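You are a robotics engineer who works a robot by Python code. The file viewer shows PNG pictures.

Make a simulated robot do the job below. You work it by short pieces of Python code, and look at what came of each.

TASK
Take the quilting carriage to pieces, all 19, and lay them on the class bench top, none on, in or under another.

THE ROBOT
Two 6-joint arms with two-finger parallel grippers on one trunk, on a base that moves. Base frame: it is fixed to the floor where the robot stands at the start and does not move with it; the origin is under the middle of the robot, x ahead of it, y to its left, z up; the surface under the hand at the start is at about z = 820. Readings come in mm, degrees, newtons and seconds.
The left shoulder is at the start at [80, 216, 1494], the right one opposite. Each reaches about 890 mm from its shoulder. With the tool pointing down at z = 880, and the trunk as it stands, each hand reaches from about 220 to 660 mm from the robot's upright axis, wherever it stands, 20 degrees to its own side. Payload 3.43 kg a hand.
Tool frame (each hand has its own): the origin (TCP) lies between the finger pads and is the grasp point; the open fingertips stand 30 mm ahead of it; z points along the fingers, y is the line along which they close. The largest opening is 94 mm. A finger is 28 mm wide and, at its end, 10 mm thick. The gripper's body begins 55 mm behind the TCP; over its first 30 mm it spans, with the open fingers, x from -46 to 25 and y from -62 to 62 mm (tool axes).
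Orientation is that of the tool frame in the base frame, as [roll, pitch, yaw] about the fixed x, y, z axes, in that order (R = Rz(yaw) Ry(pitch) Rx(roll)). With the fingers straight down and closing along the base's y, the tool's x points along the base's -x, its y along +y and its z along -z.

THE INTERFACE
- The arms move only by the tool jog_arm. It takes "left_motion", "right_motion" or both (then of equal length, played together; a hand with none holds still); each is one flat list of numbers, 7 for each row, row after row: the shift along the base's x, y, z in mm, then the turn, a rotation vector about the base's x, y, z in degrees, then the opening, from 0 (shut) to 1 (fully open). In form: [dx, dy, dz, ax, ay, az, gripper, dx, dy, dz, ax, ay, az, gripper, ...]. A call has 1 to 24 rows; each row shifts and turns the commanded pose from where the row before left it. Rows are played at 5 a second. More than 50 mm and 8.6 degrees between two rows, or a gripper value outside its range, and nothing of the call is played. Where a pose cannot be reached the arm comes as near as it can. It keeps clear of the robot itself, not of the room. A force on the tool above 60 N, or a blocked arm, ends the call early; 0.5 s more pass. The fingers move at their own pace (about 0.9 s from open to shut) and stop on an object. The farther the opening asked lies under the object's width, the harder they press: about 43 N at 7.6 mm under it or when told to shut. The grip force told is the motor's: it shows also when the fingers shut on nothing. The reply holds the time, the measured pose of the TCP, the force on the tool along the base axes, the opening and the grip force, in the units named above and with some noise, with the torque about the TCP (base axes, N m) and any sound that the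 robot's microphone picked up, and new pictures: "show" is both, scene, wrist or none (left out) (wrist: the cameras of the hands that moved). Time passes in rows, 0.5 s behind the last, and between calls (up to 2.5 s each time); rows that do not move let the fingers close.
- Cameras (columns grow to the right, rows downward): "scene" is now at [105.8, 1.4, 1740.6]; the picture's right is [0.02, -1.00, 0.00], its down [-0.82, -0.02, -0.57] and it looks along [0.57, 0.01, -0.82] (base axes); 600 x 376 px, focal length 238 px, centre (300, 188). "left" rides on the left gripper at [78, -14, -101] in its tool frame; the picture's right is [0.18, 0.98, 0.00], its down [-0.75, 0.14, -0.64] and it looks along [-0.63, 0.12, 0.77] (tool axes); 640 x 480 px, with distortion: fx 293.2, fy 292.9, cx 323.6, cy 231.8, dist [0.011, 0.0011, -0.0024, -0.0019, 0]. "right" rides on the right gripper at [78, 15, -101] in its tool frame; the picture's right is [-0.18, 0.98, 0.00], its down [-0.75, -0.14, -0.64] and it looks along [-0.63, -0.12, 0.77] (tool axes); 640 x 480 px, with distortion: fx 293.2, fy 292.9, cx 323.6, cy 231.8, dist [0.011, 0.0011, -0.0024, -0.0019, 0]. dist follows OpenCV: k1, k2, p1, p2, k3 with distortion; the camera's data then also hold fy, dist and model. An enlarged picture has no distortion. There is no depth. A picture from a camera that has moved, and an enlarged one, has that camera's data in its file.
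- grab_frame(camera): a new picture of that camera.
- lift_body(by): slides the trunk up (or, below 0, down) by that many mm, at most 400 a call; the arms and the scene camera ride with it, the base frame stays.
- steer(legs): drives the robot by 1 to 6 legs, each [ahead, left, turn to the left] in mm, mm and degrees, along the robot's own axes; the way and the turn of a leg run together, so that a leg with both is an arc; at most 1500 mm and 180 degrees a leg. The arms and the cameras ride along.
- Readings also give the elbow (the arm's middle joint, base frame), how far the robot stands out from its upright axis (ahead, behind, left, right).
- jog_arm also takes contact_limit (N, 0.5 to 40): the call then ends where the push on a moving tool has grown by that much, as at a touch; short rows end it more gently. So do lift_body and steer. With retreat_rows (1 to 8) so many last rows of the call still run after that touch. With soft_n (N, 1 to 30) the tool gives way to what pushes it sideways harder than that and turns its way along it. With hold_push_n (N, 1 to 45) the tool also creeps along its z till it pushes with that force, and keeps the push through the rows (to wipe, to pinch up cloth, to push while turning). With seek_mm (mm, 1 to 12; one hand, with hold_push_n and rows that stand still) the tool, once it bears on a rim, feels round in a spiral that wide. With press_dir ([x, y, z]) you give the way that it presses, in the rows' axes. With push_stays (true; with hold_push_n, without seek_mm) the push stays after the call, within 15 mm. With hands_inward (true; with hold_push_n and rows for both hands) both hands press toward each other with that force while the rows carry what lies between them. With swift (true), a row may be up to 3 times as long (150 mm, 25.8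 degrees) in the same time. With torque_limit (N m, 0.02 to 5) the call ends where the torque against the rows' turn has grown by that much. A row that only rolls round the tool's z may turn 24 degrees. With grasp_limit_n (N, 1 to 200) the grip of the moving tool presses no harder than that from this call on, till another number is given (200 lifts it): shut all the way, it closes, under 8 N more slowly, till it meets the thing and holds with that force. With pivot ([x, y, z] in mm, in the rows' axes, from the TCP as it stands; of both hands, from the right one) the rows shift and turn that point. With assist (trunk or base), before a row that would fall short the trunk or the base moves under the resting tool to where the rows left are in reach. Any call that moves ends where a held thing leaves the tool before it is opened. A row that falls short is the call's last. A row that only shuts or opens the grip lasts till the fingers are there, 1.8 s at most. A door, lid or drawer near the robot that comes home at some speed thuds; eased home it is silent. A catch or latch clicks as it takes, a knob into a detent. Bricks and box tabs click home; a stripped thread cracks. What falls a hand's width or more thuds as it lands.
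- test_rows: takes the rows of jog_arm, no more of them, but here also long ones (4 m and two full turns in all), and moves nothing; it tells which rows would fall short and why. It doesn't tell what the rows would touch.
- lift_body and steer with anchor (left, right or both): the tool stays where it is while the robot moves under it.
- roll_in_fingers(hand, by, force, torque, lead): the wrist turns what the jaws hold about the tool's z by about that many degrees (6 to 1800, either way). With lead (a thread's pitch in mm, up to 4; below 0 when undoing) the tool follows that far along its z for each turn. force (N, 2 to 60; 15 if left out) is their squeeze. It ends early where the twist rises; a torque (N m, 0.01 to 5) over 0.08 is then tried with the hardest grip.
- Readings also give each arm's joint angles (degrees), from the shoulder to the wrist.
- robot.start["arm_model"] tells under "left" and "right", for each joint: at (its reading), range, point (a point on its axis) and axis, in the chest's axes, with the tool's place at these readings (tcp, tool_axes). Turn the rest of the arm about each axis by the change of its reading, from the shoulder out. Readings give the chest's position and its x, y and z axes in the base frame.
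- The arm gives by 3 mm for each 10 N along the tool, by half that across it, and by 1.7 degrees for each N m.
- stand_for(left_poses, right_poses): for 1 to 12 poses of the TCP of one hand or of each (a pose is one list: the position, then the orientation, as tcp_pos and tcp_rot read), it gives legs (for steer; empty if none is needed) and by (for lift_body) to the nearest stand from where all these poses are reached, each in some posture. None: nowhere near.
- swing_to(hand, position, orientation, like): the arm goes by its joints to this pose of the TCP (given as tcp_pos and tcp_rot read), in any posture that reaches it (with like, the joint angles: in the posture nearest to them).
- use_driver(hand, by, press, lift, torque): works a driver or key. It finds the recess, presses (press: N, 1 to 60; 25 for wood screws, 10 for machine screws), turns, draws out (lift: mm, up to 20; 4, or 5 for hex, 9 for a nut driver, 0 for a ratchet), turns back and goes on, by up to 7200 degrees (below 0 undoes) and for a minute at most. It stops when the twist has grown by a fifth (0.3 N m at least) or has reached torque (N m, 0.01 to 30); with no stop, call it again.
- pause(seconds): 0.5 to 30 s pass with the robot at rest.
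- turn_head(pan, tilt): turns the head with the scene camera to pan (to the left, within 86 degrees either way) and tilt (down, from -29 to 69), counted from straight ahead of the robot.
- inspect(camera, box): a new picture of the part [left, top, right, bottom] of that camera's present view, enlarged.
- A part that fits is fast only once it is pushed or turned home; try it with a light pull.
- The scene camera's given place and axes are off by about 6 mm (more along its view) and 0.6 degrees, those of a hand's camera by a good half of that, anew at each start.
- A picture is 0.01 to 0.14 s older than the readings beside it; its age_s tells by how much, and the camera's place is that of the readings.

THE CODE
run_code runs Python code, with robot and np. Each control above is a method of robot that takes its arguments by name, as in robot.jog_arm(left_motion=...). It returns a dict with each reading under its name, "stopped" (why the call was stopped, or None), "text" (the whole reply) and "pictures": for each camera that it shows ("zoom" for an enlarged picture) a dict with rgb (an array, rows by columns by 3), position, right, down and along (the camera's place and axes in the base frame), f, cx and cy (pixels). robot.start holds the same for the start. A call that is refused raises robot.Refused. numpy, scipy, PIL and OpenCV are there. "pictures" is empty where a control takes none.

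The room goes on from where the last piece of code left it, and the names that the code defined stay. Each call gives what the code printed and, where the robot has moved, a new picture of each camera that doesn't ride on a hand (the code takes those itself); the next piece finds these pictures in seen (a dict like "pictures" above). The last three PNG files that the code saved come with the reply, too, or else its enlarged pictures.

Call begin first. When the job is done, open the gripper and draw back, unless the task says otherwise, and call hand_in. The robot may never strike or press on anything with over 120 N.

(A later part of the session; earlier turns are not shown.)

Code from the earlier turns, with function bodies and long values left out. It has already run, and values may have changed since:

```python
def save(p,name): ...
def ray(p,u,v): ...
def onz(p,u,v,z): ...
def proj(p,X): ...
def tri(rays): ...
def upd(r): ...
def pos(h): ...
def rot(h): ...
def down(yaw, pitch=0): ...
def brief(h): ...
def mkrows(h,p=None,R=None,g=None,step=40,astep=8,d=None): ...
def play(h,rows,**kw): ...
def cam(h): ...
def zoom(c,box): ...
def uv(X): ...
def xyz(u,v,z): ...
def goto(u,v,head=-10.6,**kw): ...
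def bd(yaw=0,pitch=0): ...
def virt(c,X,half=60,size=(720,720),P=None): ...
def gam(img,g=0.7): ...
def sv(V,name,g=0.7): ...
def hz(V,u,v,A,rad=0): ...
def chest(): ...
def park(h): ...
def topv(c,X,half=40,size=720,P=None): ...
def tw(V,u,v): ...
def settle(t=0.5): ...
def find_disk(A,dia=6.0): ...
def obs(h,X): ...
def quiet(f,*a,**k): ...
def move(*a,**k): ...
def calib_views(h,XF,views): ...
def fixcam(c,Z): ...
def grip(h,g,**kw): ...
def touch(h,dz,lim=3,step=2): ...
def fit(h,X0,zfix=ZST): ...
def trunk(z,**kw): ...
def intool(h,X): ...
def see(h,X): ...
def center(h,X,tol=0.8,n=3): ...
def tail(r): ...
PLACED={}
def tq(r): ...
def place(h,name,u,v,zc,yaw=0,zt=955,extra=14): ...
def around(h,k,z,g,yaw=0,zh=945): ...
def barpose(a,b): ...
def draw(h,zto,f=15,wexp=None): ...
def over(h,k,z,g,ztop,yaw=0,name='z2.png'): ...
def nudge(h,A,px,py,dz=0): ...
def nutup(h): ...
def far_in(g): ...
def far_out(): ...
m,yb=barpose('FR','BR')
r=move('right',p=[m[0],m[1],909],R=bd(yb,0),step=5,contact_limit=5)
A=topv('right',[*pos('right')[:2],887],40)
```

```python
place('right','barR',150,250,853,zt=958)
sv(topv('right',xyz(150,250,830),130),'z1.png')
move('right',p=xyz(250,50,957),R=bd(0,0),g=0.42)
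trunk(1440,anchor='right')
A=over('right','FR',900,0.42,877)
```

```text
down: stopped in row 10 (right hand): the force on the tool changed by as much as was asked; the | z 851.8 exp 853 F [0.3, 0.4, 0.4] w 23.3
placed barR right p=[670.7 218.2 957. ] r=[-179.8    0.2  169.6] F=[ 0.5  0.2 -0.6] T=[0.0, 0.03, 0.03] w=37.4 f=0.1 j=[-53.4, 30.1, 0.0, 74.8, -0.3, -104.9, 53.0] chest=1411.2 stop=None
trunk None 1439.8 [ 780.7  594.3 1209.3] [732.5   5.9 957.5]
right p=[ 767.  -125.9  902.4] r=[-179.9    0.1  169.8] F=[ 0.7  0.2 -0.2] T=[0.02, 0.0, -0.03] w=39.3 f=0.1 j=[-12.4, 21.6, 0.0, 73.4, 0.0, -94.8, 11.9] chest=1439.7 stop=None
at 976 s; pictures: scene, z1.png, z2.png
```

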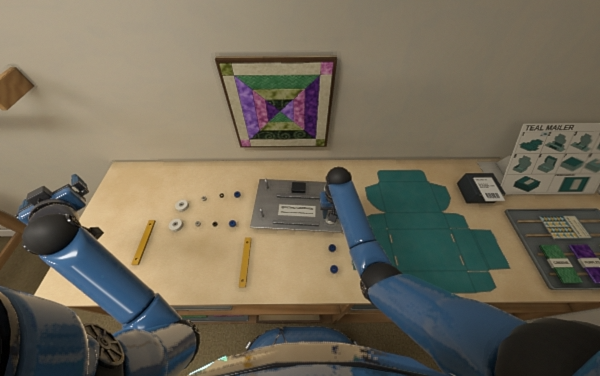

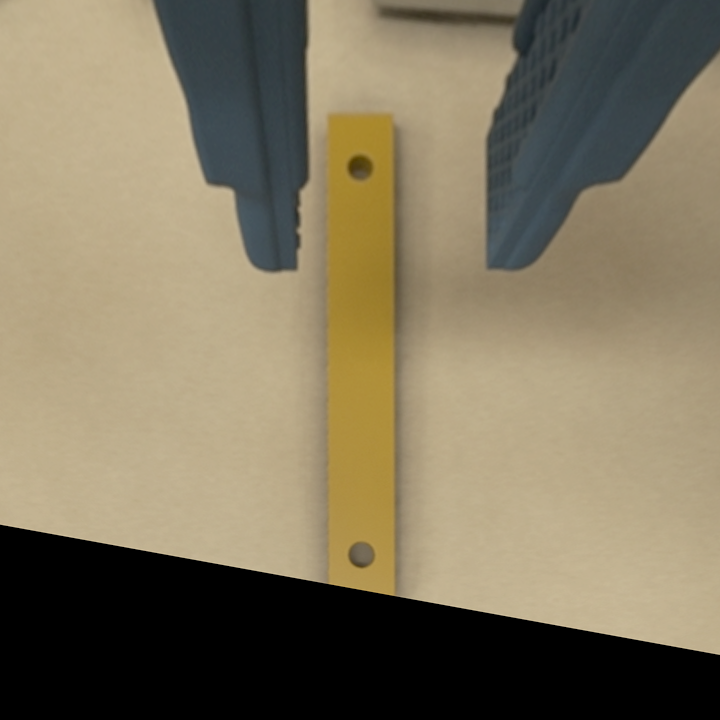

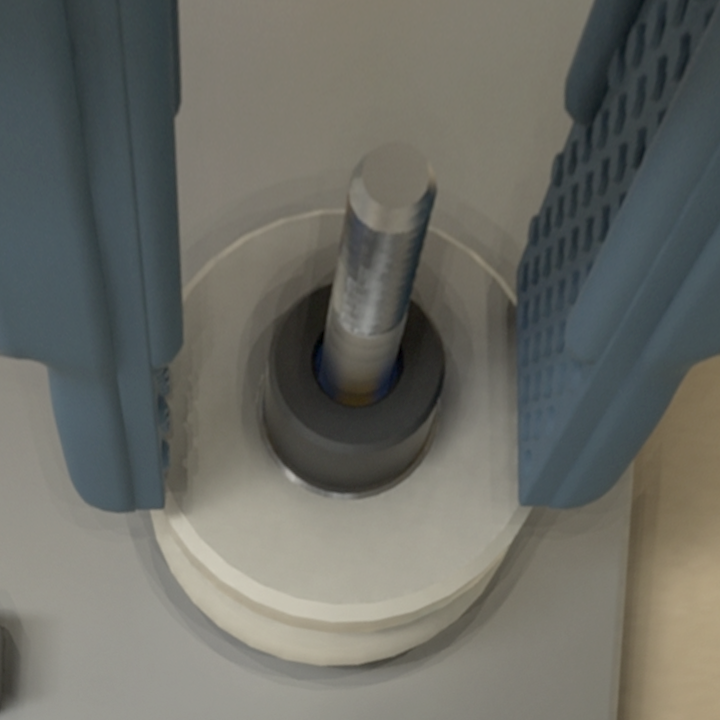

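```python
nudge('right',A,358,362,-2)
draw('right',955,15,19.5)
save(zoom('right',[180,20,480,245]),'z1.png')
place('right','spUFR',115,0,852.5)
sv(topv('right',xyz(115,0,830),100),'z3.png')
A=over('right','FR',883,0.74,867)
```

```text
grip right p=[ 768.8 -127.3  899.5] r=[179.8   0.2 169.7] F=[-0.6 -2.5  0.7] T=[-0.07, 0.03, -0.04] w=19.3 f=12.6 j=[-12.3, 21.6, 0.0, 72.9, 0.1, -94.4, 11.8] chest=1439.7 stop=None
up right p=[ 767.2 -125.6  956.4] r=[179.7   0.2 169.7] F=[-0.8  0.2 -0.3] T=[0.01, 0.0, 0.01] w=19.3 f=12.2 j=[-12.4, 21.9, 0.0, 82.6, 0.3, -104.3, 11.9] chest=1439.7 stop=None
down: stopped in row 9 (right hand): the force on the tool changed by as much as was asked; the  | z 851.9 exp 852.5 F [-0.2, -0.3, 0.4] w 19.3
placed spUFR right p=[590.8 -21.  953.6] r=[-179.7   -0.3  169.3] F=[ 0.3  0.8 -0.2] T=[0.0, -0.01, -0.04] w=33.2 f=0.1 j=[-31.8, -1.9, 0.0, 113.5, -0.1, -111.9, 31.8] chest=1439.4 stop=None
right p=[ 768.9 -126.2  885. ] r=[-180.     0.2  169.2] F=[0.6 0.1 0.5] T=[-0.02, 0.06, -0.02] w=69.3 f=0.1 j=[-12.5, 21.9, 0.0, 69.8, -0.1, -91.5, 12.5] chest=1439.4 stop=None
at 998 s; pictures: scene, z1.png, z3.png, z2.png
```

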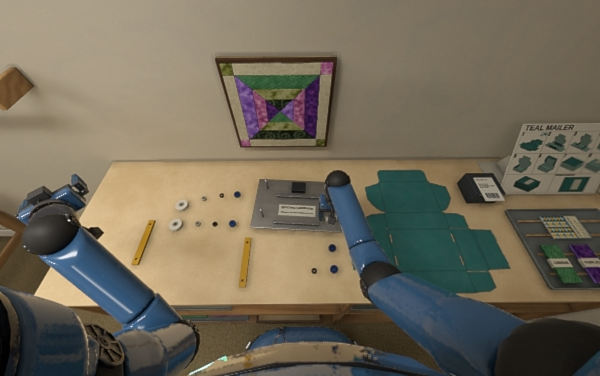

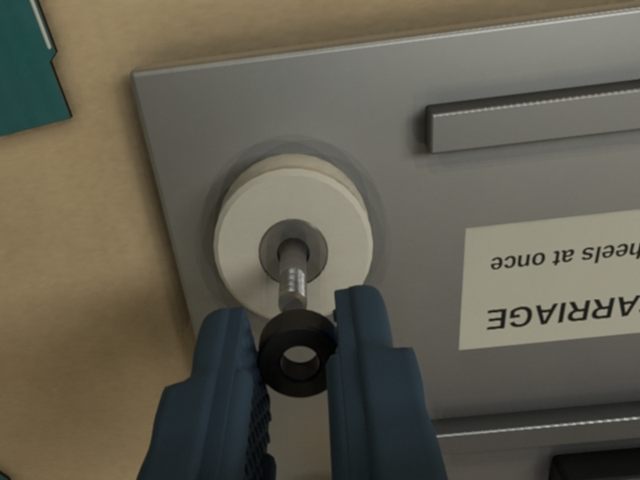

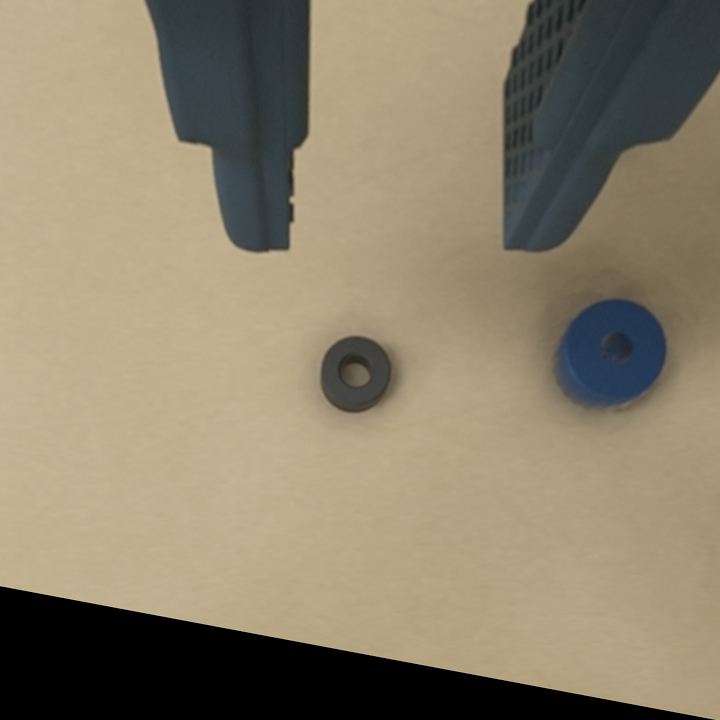

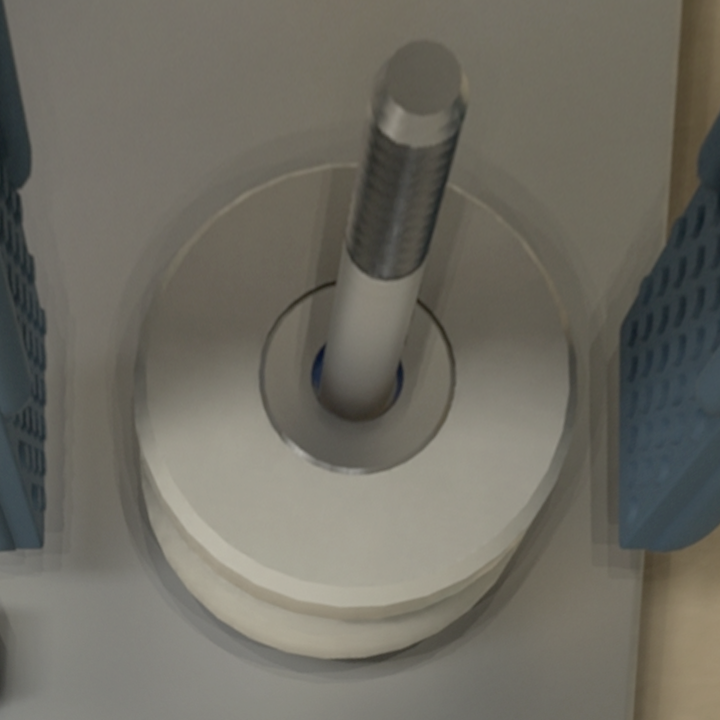

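```python
nudge('right',A,358,375,-2)
draw('right',955,15,49)
save(zoom('right',[180,20,480,245]),'z1.png')
place('right','wheelFR',115,155,853)
sv(topv('right',xyz(115,155,838),110),'z3.png')
A=over('right','FR',871,0.42,849)
```

```text
grip right p=[ 768.  -127.3  881.8] r=[-179.8    0.2  169.7] F=[-1.  -3.3  1.3] T=[-0.01, 0.01, 0.0] w=48.9 f=12.8 j=[-12.6, 21.6, 0.0, 69.9, -0.3, -91.5, 12.1] chest=1440.1 stop=None
up right p=[ 765.3 -125.5  955.2] r=[-179.9    0.2  169.7] F=[ 0.3  0.8 -0.6] T=[0.01, 0.01, 0.01] w=48.9 f=12.5 j=[-12.5, 21.6, 0.0, 82.8, -0.2, -104.4, 12.0] chest=1440.2 stop=None
down: stopped in row 6 (right hand): the force on the tool changed by as much as was asked; the  | z 852.7 exp 853 F [-0.8, -0.3, 0.4] w 48.9
placed wheelFR right p=[620.  130.8 954. ] r=[179.6   0.1 169.5] F=[-0.2  0.2 -0.3] T=[0.0, -0.01, 0.0] w=63.3 f=0.0 j=[-49.2, 13.3, 0.0, 94.8, 0.2, -107.8, 49.0] chest=1440.2 stop=None
right p=[ 766.6 -124.6  872. ] r=[-179.9    0.1  169.4] F=[ 0.2 -0.8  0.6] T=[-0.01, 0.01, 0.01] w=39.3 f=0.1 j=[-12.5, 21.7, 0.0, 67.8, -0.1, -89.4, 12.4] chest=1440.2 stop=None
at 1022 s; pictures: scene, z1.png, z3.png, z2.png
```

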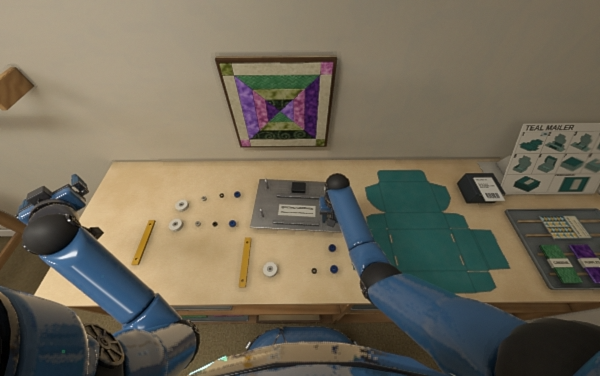

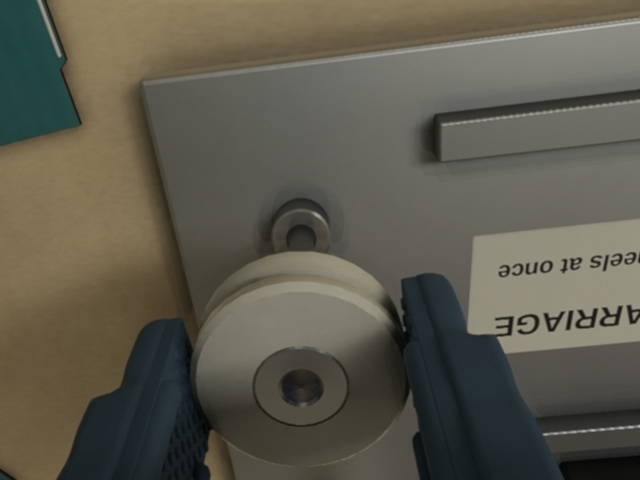

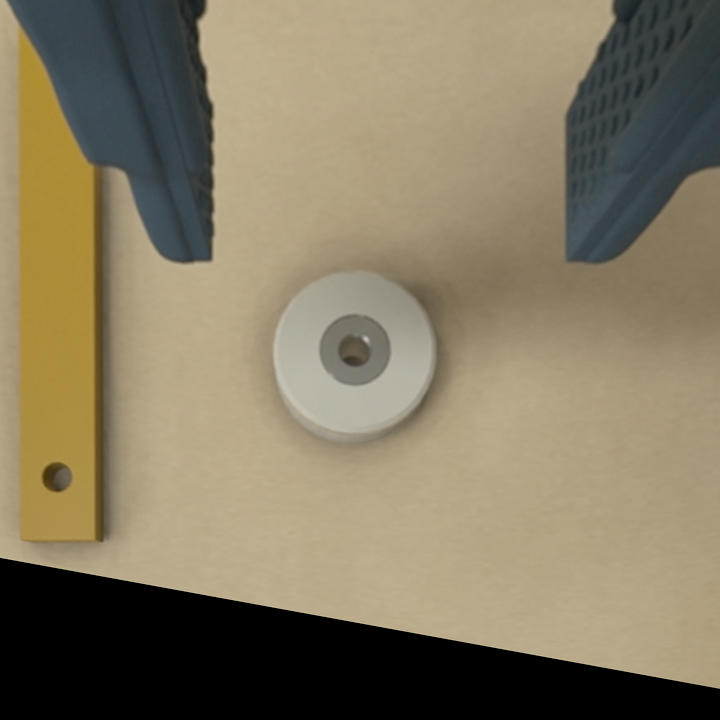

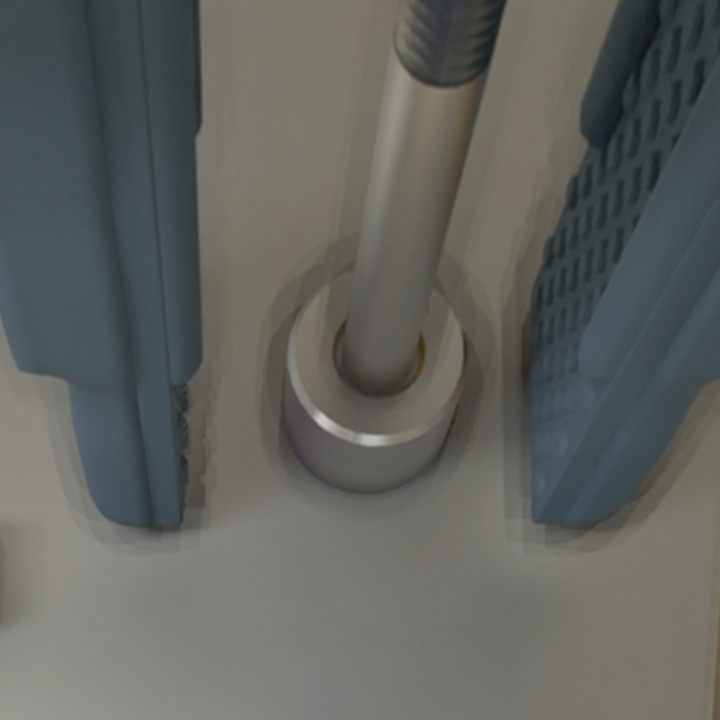

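```python
nudge('right',A,377,355,-0.5)
draw('right',955,15,19.5)
save(zoom('right',[180,20,480,245]),'z1.png')
place('right','spLFR',115,70,853)
sv(topv('right',xyz(115,70,830),120),'z3.png')
far_in(0.42)
A=over('right','BR',899.5,0.42,877)
```

```text
grip right p=[ 766.4 -127.   870. ] r=[-179.9    0.   169.4] F=[-0.2  0.1  1. ] T=[-0.05, 0.0, 0.03] w=19.1 f=12.4 j=[-12.3, 22.0, 0.0, 67.4, -0.1, -89.3, 12.1] chest=1440.2 stop=None
up right p=[ 767.9 -129.2  957.5] r=[-179.9    0.   169.4] F=[-0.6  0.4 -0.2] T=[0.02, 0.03, 0.04] w=19.1 f=12.4 j=[-12.2, 22.1, 0.0, 82.5, -0.1, -104.7, 12.0] chest=1440.2 stop=None
down: stopped in row 7 (right hand): the force on the tool changed by as much as was asked; the  | z 853.7 exp 853 F [-0.2, 0.3, 0.5] w 19.1
placed spLFR right p=[603.1  47.  955.3] r=[179.8   0.  169.5] F=[-0.1  0.2 -0.8] T=[0.01, 0.02, -0.03] w=33.1 f=0.0 j=[-40.9, 4.1, 0.0, 106.9, 0.1, -110.9, 40.7] chest=1440.2 stop=None
trunk None 1317.4 [ 780.6  595.  1085.5] [ 865.  -158.4  957.5]
right p=[ 906.  -162.5  901. ] r=[179.8   0.1 169.3] F=[ 0.1  0.1 -0.3] T=[0.0, 0.02, 0.02] w=39.2 f=0.1 j=[-8.7, 51.2, 0.0, 43.2, 0.1, -94.4, 8.6] chest=1317.4 stop=None
at 1049 s; pictures: scene, z1.png, z3.png, z2.png
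```

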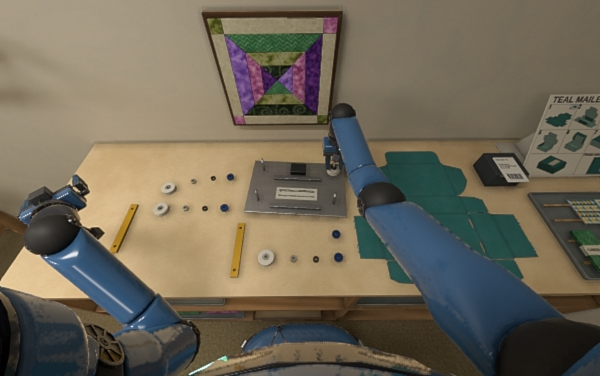

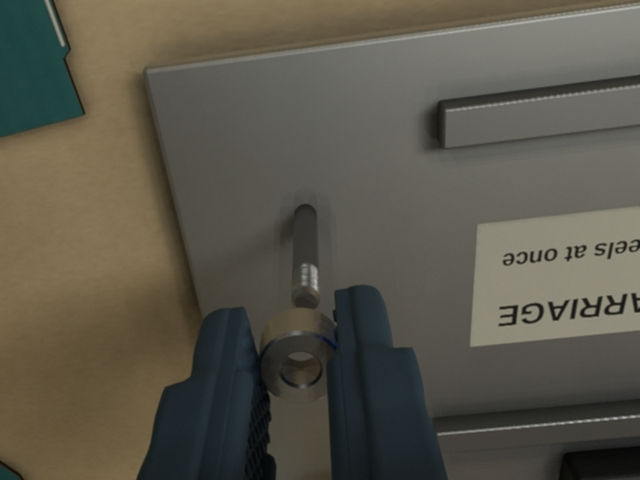

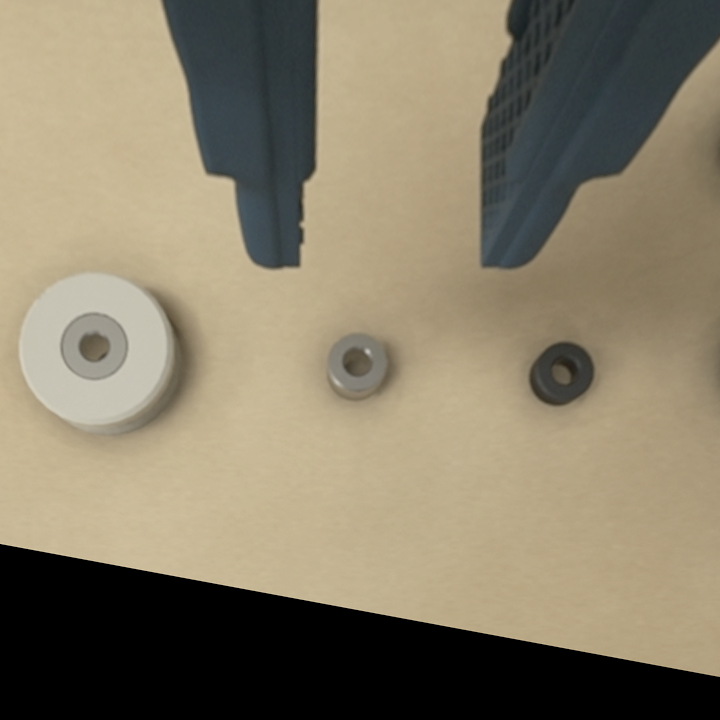

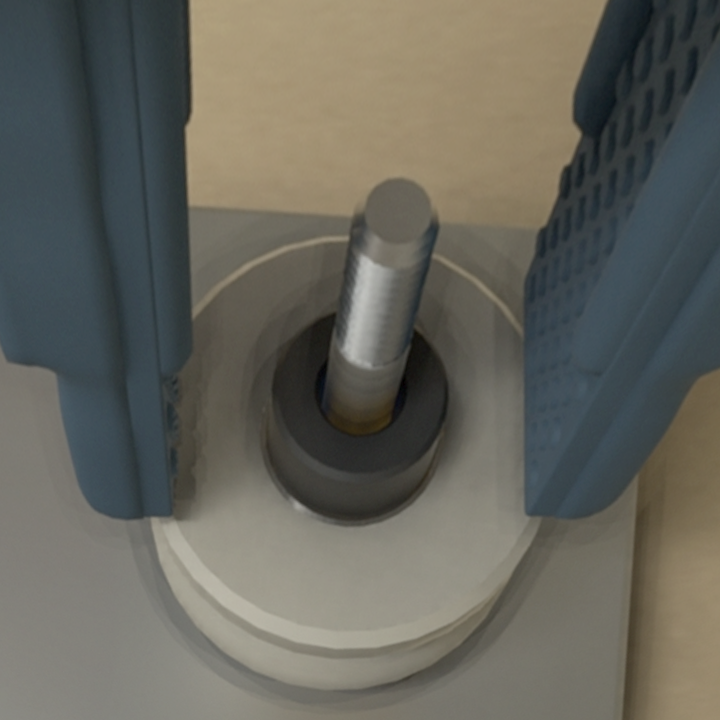

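```python
nudge('right',A,361,390,-0.7)
draw('right',955,15,19.5)
save(zoom('right',[180,20,480,245]),'z1.png')
far_out()
place('right','spUBR',195,0,852.5)
sv(topv('right',xyz(195,0,830),110),'z3.png')
far_in(0.74)
A=over('right','BR',882.5,0.74,867)
```

```text
grip right p=[ 901.8 -161.6  900.3] r=[179.8   0.  169.3] F=[ 0.1 -1.3  1.2] T=[0.0, 0.01, -0.01] w=19.1 f=12.7 j=[-8.7, 50.6, 0.0, 44.3, 0.1, -94.9, 8.6] chest=1317.4 stop=None
up right p=[ 901.9 -160.3  953.7] r=[179.8   0.1 169.3] F=[0.6 0.2 0.1] T=[0.02, -0.01, -0.02] w=19.1 f=12.7 j=[-8.9, 51.0, 0.0, 52.9, 0.1, -103.9, 8.7] chest=1317.4 stop=None
trunk None 1433.7 [ 780.7  594.6 1206.2] [ 866.7 -149.   959. ]
down: stopped in row 8 (right hand): the force on the tool changed by as much as was asked; the  | z 853.0 exp 852.5 F [0.4, -0.2, 1.5] w 19.1
placed spUBR right p=[667.7 -34.3 955. ] r=[-179.6    0.   169.4] F=[ 0.4  0.6 -0.2] T=[-0.03, -0.03, 0.02] w=33.1 f=0.0 j=[-26.2, 8.9, 0.0, 101.9, -0.4, -111.1, 25.9] chest=1433.7 stop=None
trunk None 1318.7 [ 779.1  594.8 1090.8] [ 866.4 -153.1  956.2]
right p=[ 901.3 -161.5  882.2] r=[-179.6    0.2  169.4] F=[ 0.2  0.5 -0.6] T=[0.04, -0.01, 0.0] w=69.3 f=0.0 j=[-8.9, 50.5, 0.0, 40.8, -0.4, -91.2, 8.7] chest=1318.7 stop=None
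at 1078 s; pictures: scene, z1.png, z3.png, z2.png
```

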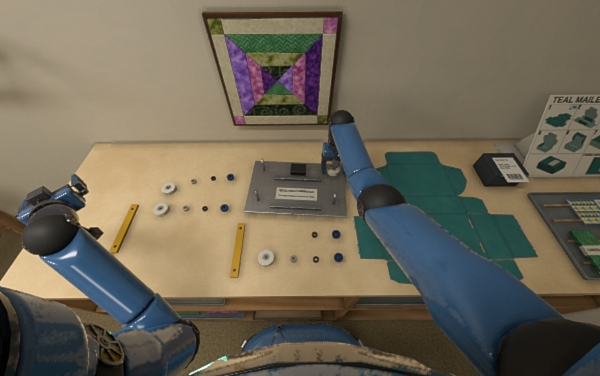

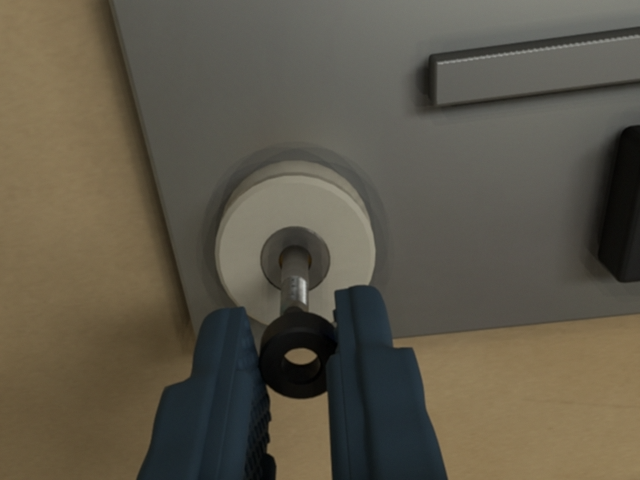

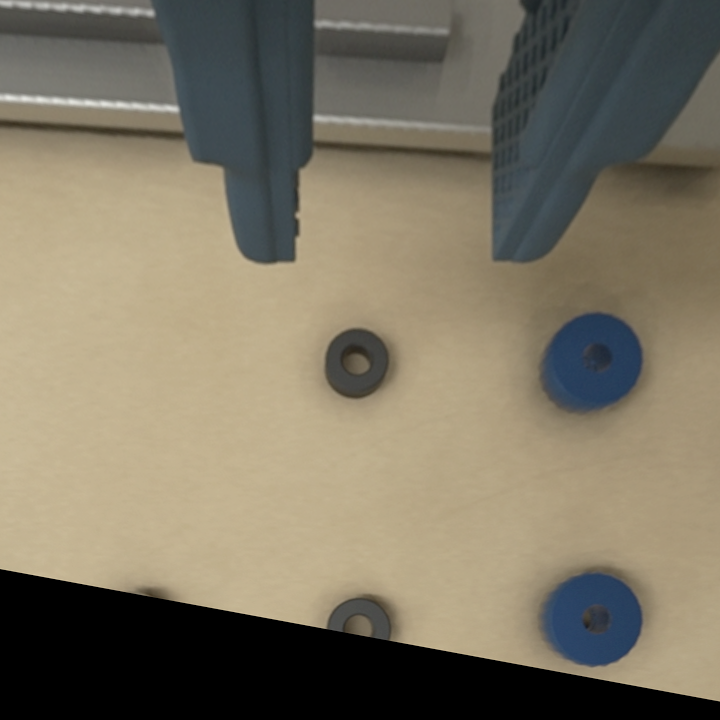

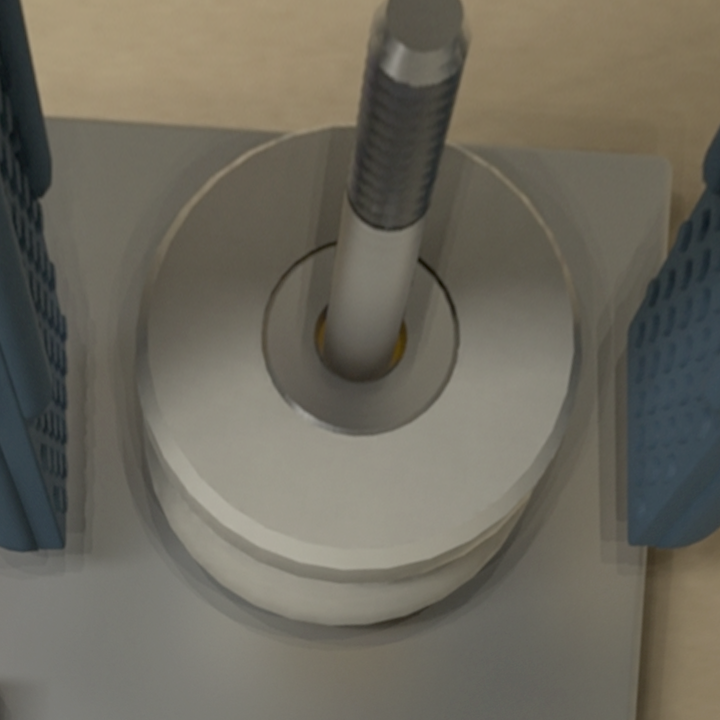

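```python
nudge('right',A,361,341,0.5)
draw('right',955,15,49)
save(zoom('right',[180,20,480,245]),'z1.png')
far_out()
place('right','wheelBR',203,155,853)
sv(topv('right',xyz(195,155,838),110),'z3.png')
far_in(0.42)
A=over('right','BR',871,0.42,849)
```

```text
grip right p=[ 903.3 -162.2  881.9] r=[-179.5    0.1  169.4] F=[ 0.9 -0.9 -1.1] T=[-0.01, -0.02, 0.02] w=49.1 f=12.6 j=[-8.9, 51.2, 0.0, 39.7, -0.5, -91.0, 8.8] chest=1318.7 stop=None
up right p=[ 904.5 -162.6  953.1] r=[-179.6    0.1  169.4] F=[ 0.7  0.  -0.7] T=[0.0, -0.02, -0.01] w=49.1 f=12.9 j=[-9.0, 51.7, 0.0, 51.5, -0.4, -103.3, 8.7] chest=1318.7 stop=None
trunk None 1434.7 [ 780.1  594.8 1211.5] [ 866.5 -147.1  962.1]
down: stopped in row 8 (right hand): the force on the tool changed by as much as was asked; the  | z 852.0 exp 853 F [0.6, 0.1, 0.9] w 49.1
placed wheelBR right p=[707.1 112.7 953.1] r=[180.    0.  169.4] F=[0.  0.1 0.3] T=[0.01, 0.0, -0.01] w=63.3 f=0.1 j=[-41.5, 23.5, 0.0, 80.5, 0.0, -104.1, 41.3] chest=1434.8 stop=None
trunk None 1315.0 [ 780.6  595.  1091.2] [ 860.8 -152.7  961.3]
right p=[ 904.9 -159.4  869.7] r=[179.9   0.4 169.5] F=[-0.3 -0.5  0.2] T=[0.03, -0.02, -0.04] w=39.9 f=0.2 j=[-8.9, 51.3, 0.0, 37.8, 0.1, -88.6, 8.6] chest=1315.0 stop=None
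at 1110 s; pictures: scene, z1.png, z3.png, z2.png
```

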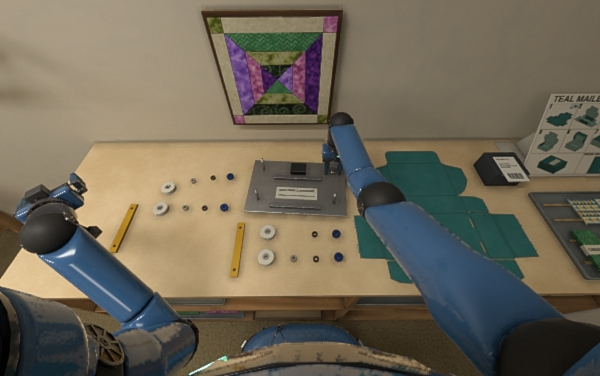

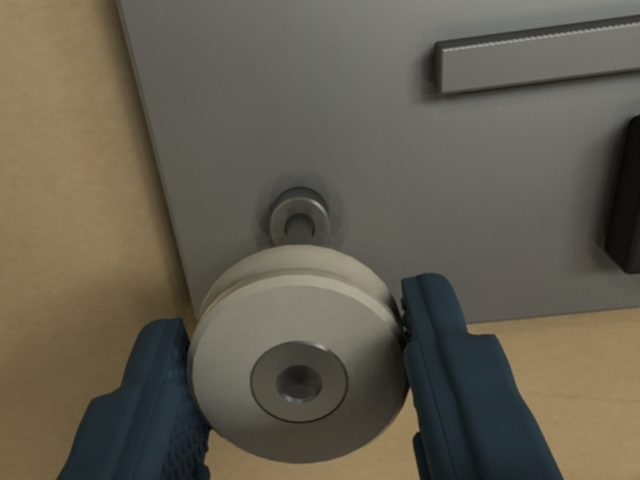

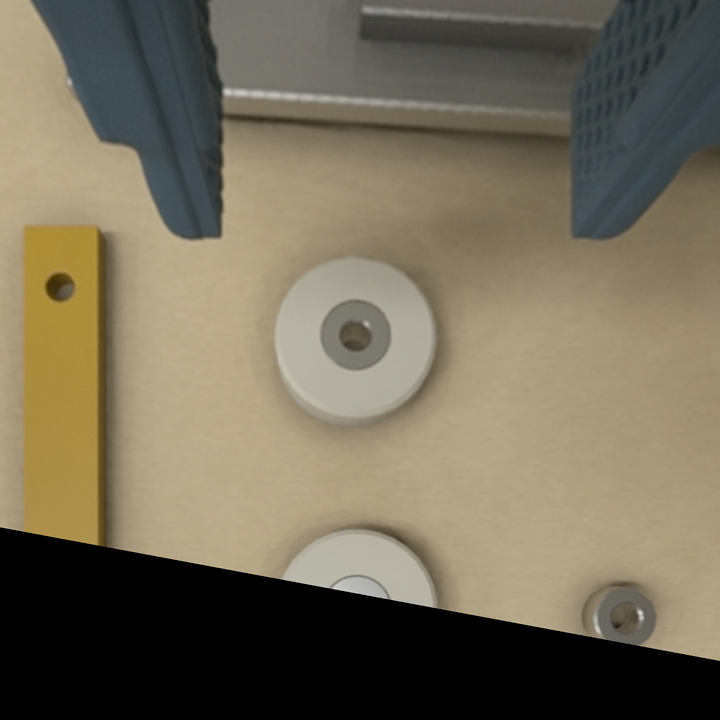

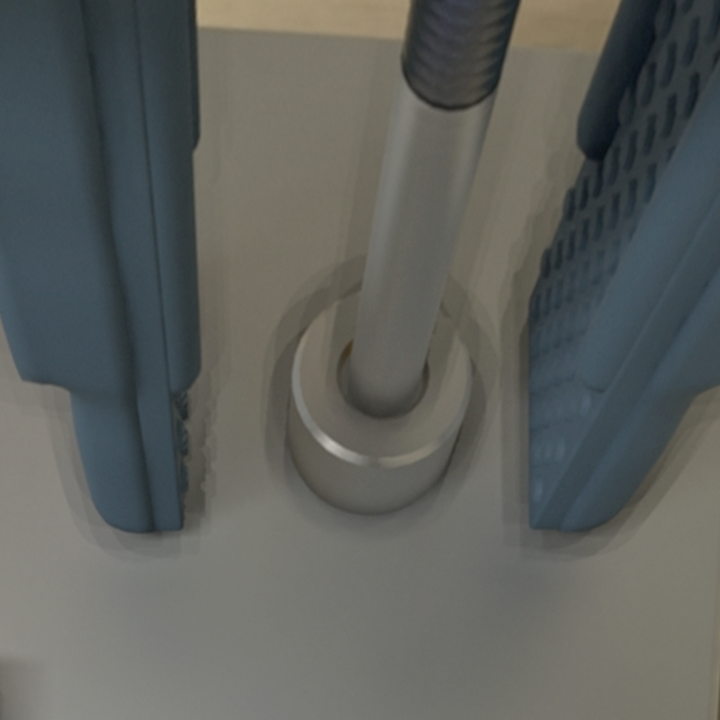

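```python
nudge('right',A,383,374,1.5)
draw('right',955,15,19.5)
save(zoom('right',[180,20,480,245]),'z1.png')
far_out()
place('right','spLBR',195,70,853)
move('right',p=xyz(260,-150,1050),R=bd(0,-35),g=1)
move('right',p=xyz(250,-450,chest()-230),R=bd(-25,-70))
save(zoom('scene',[120,165,260,290]),'z2.png')
save(zoom('scene',[230,165,370,295]),'z3.png')
print(len(PLACED),{k:uv(v).round().tolist() for k,v in PLACED.items()})
```

```text
grip right p=[ 902.9 -161.   871.3] r=[179.9   0.4 169.5] F=[0.1 0.  0.2] T=[0.0, -0.04, -0.01] w=19.3 f=12.3 j=[-8.7, 50.8, 0.0, 38.9, 0.0, -89.3, 8.5] chest=1315.0 stop=None
up right p=[ 902.6 -160.8  953.9] r=[179.9   0.4 169.5] F=[ 0.  -0.1 -1.4] T=[-0.03, 0.0, 0.06] w=19.3 f=12.5 j=[-8.7, 51.0, 0.0, 53.5, 0.0, -104.1, 8.5] chest=1315.0 stop=None
trunk None 1436.3 [ 779.7  594.2 1214.9] [ 867.  -151.8  961.1]
down: stopped in row 8 (right hand): the force on the tool changed by as much as was asked; the  | z 851.2 exp 853 F [-0.2, 0.1, 1.6] w 19.3
placed spLBR right p=[685.2  31.2 954.2] r=[-179.9    0.2  169.4] F=[ 0.4  0.4 -0.3] T=[0.01, -0.02, 0.01] w=33.2 f=0.0 j=[-33.8, 14.3, 0.0, 94.0, 0.0, -108.2, 33.6] chest=1436.3 stop=None
18 {'nutFL': [301.0, 318.0], 'nutBL': [439.0, 318.0], 'barL': [232.0, 648.0], 'spUFL': [303.0, 390.0], 'wheelFL': [301.0, 542.0], 'spLFL': [303.0, 458.0], 'spUBL': [442.0, 389.0], 'wheelBL': [391.0, 543.0], 'spLBL': [424.0, 460.0], 'nutFR': [117.0, -70.0], 'nutBR': [195.0, -70.0], 'barR': [151.0, 250.0], 'spUFR': [115.0, -0.0], 'wheelFR': [117.0, 155.0], 'spLFR': [115.0, 70.0], 'spUBR': [197.0, 2.0], 'wheelBR': [204.0, 155.0], 'spLBR': [193.0, 72.0]}
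at 1137 s; pictures: scene, z1.png, z2.png, z3.png
```

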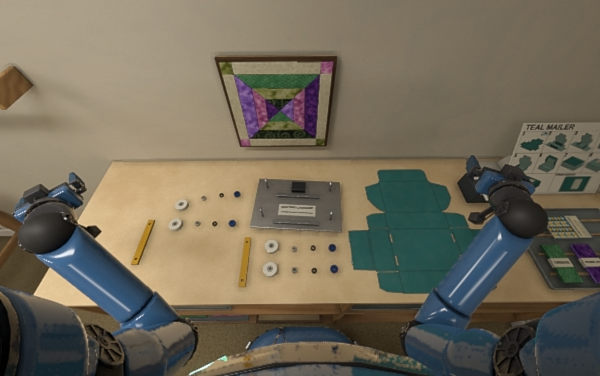

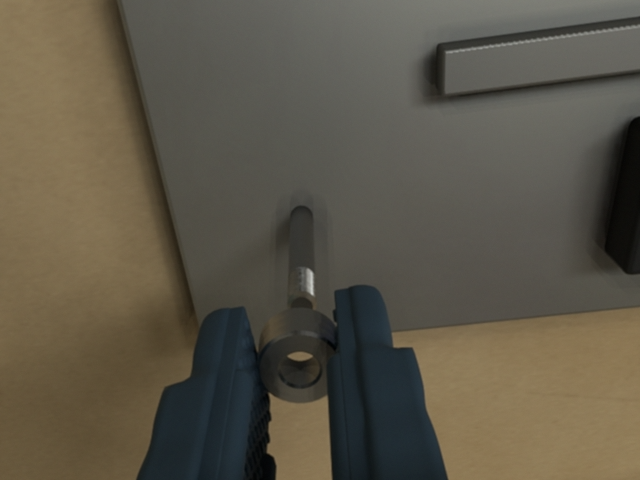

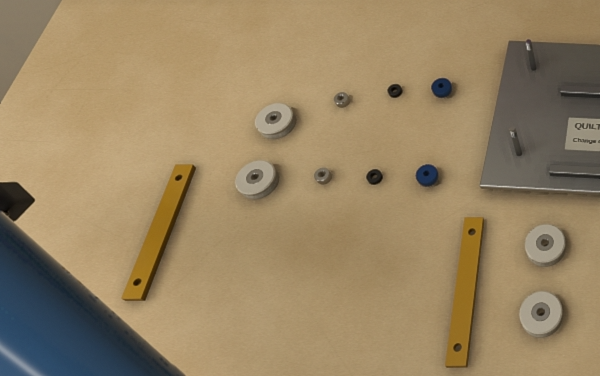

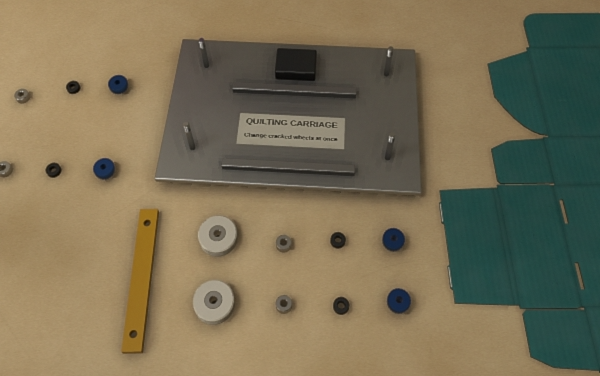

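```python
move('right',p=xyz(300,-200,1050),R=bd(10,-45))
move('right',p=xyz(370,20,930),R=bd(15,-45),step=30); settle(); print(brief('right'))
V=virt('right',xyz(465,55,848),70); sv(V,'z1.png',0.6)
move('right',p=xyz(300,-150,980),R=bd(35,-45),step=30)
move('right',p=xyz(220,-200,895),R=bd(45,-50),step=25); settle(); print(brief('right'))
V=virt('right',xyz(300,-90,830),110); sv(V,'z2.png',0.6)
V=virt('right',xyz(465,55,848),70); sv(V,'z3.png',0.6)
```

```text
right p=[845.2 -45.9 928.7] r=[-179.4   45.1 -175.5] F=[-0.1 -0.2 -0.4] T=[0.0, 0.01, 0.0] w=93.5 f=0.0 j=[-22.3, 11.6, 0.0, 82.1, -7.4, -49.1, 9.8] chest=1437.2 stop=None
right p=[ 658.7 -235.5  898.8] r=[ 179.9   49.7 -145.9] F=[-0.1  0.5  0.1] T=[0.01, 0.01, 0.0] w=93.5 f=0.0 j=[25.7, -7.0, 0.0, 95.9, 48.3, -74.7, -78.1] chest=1437.2 stop=None
at 1146 s; pictures: scene, z1.png, z2.png, z3.png
```

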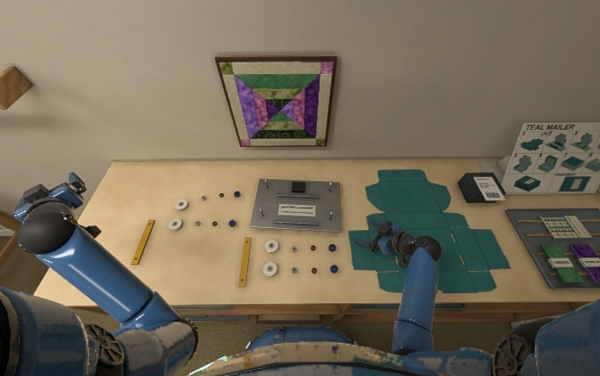

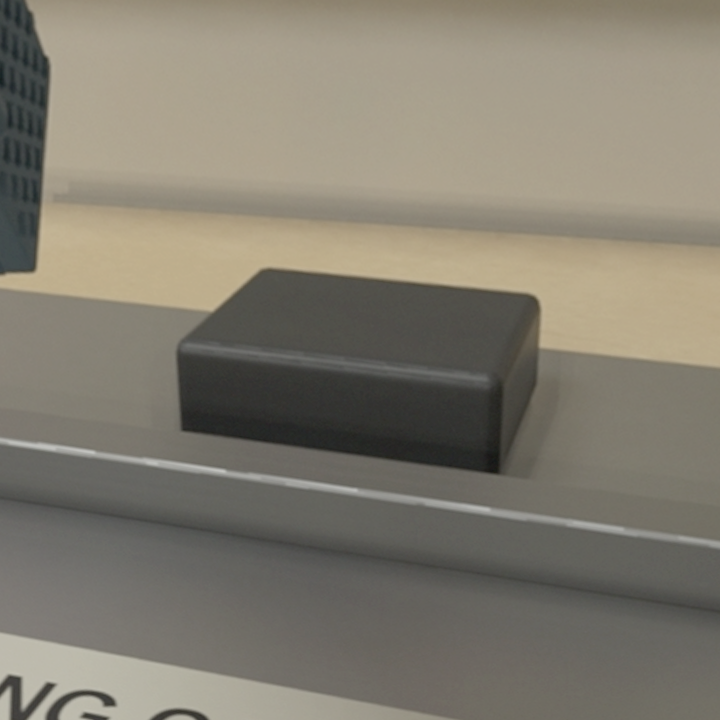

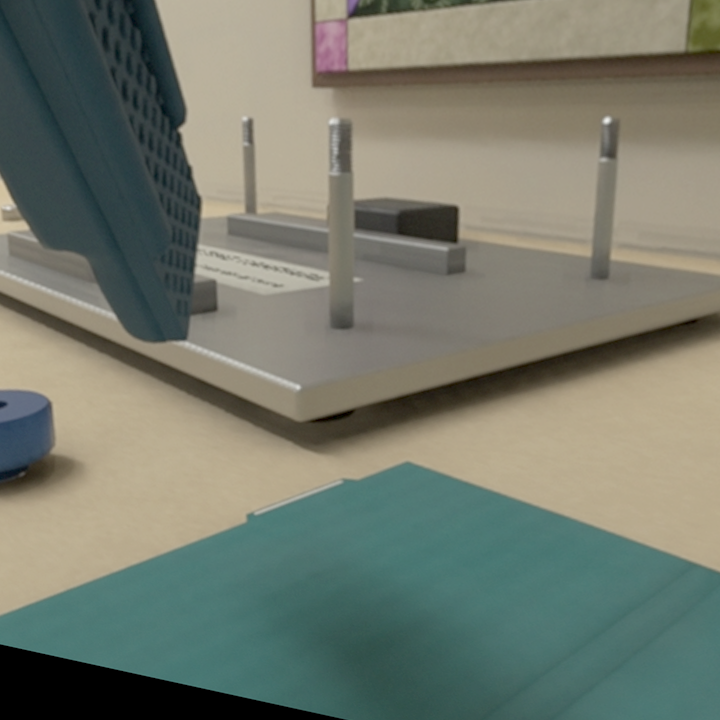

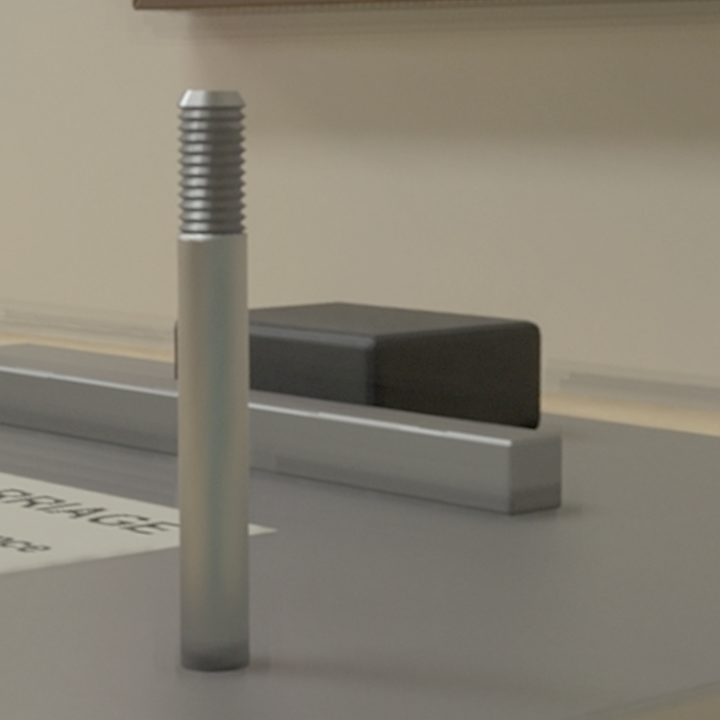

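```python
move('right',d=[0,0,80],step=25)
move('right',p=xyz(380,0,970),R=bd(10,-40),step=30)
trunk(1380,anchor='right')
move('right',p=xyz(440,54,930),R=bd(-4,-35),step=25); settle(); print(brief('right'))
A=topv('right',xyz(465,54,858),50); sv(A,'z1.png',0.6)
```

```text
trunk None 1380.6 [ 778.5  595.5 1159. ] [852.1 -72.1 970.5]
right p=[919.2 -26.3 929.6] r=[179.9  35.2 165.6] F=[ 0.4  0.4 -0.3] T=[0.02, 0.0, 0.0] w=93.5 f=0.1 j=[-25.9, 31.9, 0.0, 65.6, -17.9, -67.0, 32.1] chest=1380.6 stop=None
at 1153 s; pictures: scene, z1.png
```

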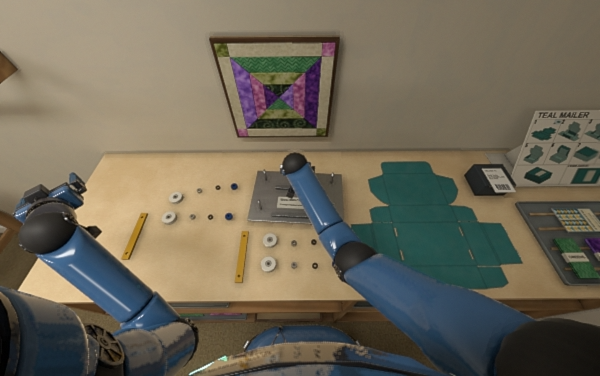

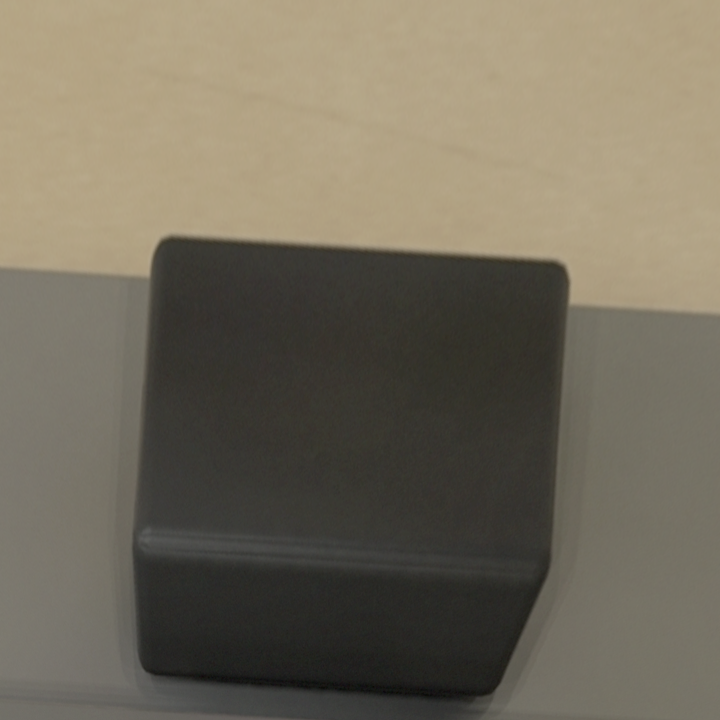

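```python
move('right',p=xyz(442,56.2,900),R=bd(-4,-35),g=0.85,step=15)
r=move('right',p=xyz(442,56.2,877),R=bd(-4,-35),step=4,contact_limit=4); print(brief('right'))
grip('right',0,grasp_limit_n=15); settle(1); print(brief('right'))
r=move('right',d=[0,0,6],step=0.5,contact_limit=5); print(brief('right'))
settle(1); print(brief('right'))
save(zoom('right',[180,60,480,270]),'z1.png')
```

```text
right p=[921.5 -27.3 877.3] r=[-180.    35.1  165.6] F=[-0.8  0.1  0. ] T=[-0.04, 0.0, -0.02] w=79.7 f=0.0 j=[-25.8, 33.4, 0.0, 53.6, -19.7, -57.1, 35.8] chest=1380.6 stop=None
right p=[921.6 -27.2 877.3] r=[179.9  35.1 165.5] F=[ 3.  -0.7  0.9] T=[0.01, -0.02, -0.06] w=59.9 f=12.9 j=[-25.9, 33.3, 0.0, 53.6, -19.7, -57.1, 35.9] chest=1380.6 stop=None
STOPPED stopped in row 9 (right hand): the force on the tool changed by as much as was asked; the commanded pose now lies on the row's line, as far along as the tool got
  > stopped in row 9 (right hand): the force on the tool changed by as much as was asked; the commanded pose now lies on the row's line, as far along as the tool got
right p=[921.7 -27.2 877.3] r=[179.9  35.  165.5] F=[ 1.3 -0.1 -0.9] T=[0.0, 0.09, -0.02] w=59.9 f=13.1 j=[-25.9, 33.4, 0.0, 53.7, -19.7, -57.3, 35.9] chest=1381.7 stop=stopped in row 9 (right hand): the force on the tool changed by as much as was asked; the commanded pose now lies on the row's line, as far along as the tool got
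right p=[921.7 -27.2 877.3] r=[179.9  35.  165.5] F=[-1.9 -2.7  0.1] T=[-0.15, -0.06, -0.14] w=59.9 f=13.2 j=[-25.9, 33.5, 0.0, 53.3, -19.8, -57.2, 36.0] chest=1381.2 stop=None
at 1162 s; pictures: scene, z1.png
```

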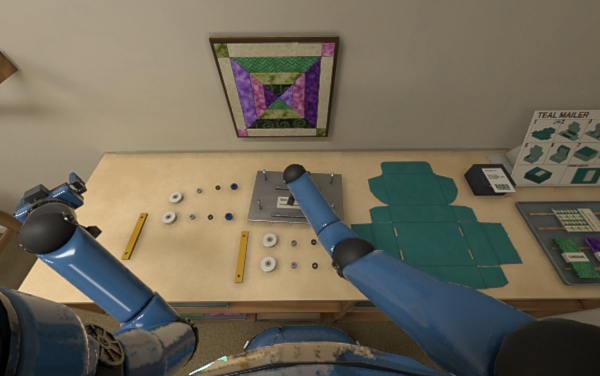

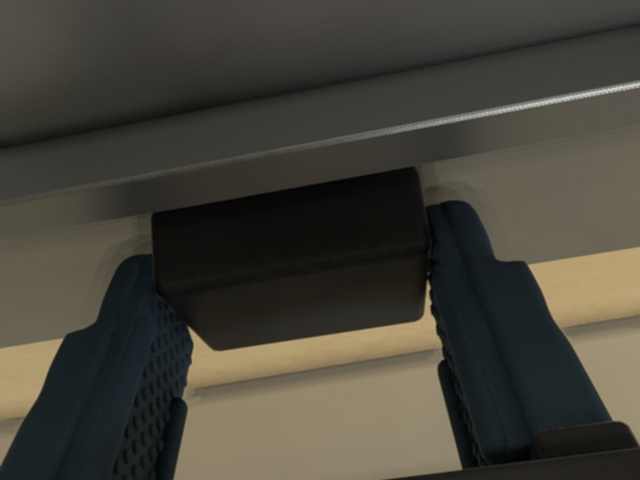

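```python
grip('right',0.9,grasp_limit_n=200); settle(0.6); print(brief('right'))
move('right',d=[0,0,90],step=15)
trunk(1470)
move('right',p=xyz(300,-200,1150),R=bd(-10,-55),g=1)
move('right',p=xyz(220,-450,chest()-230),R=bd(-25,-70))
settle(2); print(brief('right')); print(brief('left'))
save(zoom('scene',[120,170,260,295]),'z1.png')
save(zoom('scene',[230,170,370,300]),'z2.png')
save(zoom('scene',[110,150,400,320]),'z3.png')
```

```text
right p=[920.8 -26.6 877.6] r=[180.   35.  165.5] F=[-0.2  0.   0.3] T=[0.02, -0.04, -0.01] w=85.0 f=0.0 j=[-25.9, 33.4, 0.0, 53.6, -19.7, -57.3, 35.9] chest=1381.9 stop=None
trunk None 1468.9 [ 780.4  594.9 1245.7] [ 920.8  -28.1 1055.7]
right p=[ 608.5 -482.9 1239. ] r=[180.   69.8 144.7] F=[-0.2 -0.1  0. ] T=[-0.04, -0.02, -0.03] w=93.9 f=0.1 j=[42.8, 0.5, 0.0, 135.6, 18.4, -68.5, -13.5] chest=1469.4 stop=None
left p=[ 779.2  593.7 1245.8] r=[-179.5   69.9 -145.2] F=[0.3 0.  0.1] T=[0.03, 0.0, -0.01] w=93.7 f=0.1 j=[48.6, 7.1, 0.0, 128.8, 3.4, -66.1, -2.4] chest=1469.4 stop=None
at 1174 s; pictures: scene, z1.png, z2.png, z3.png
```

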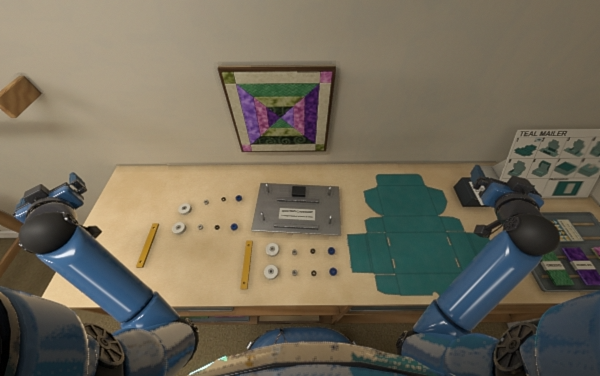

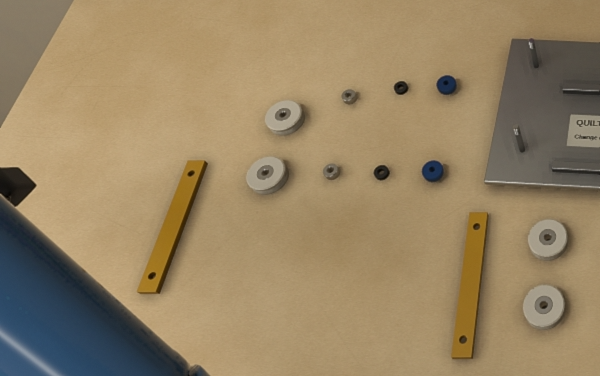

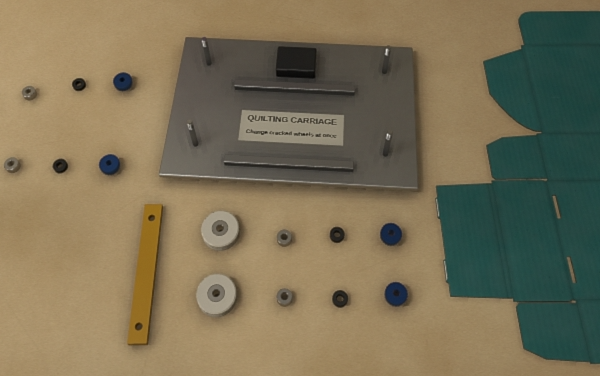

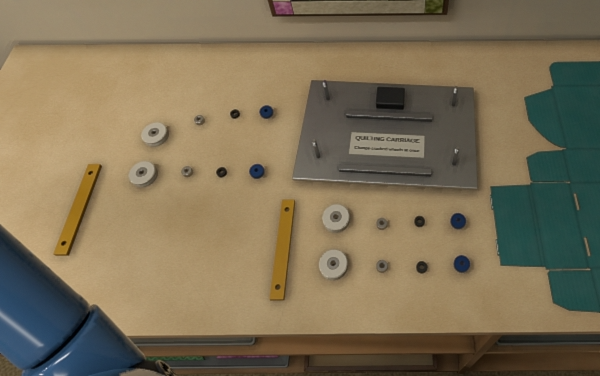

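Request:
hand_in()

```text
Handed in.
```

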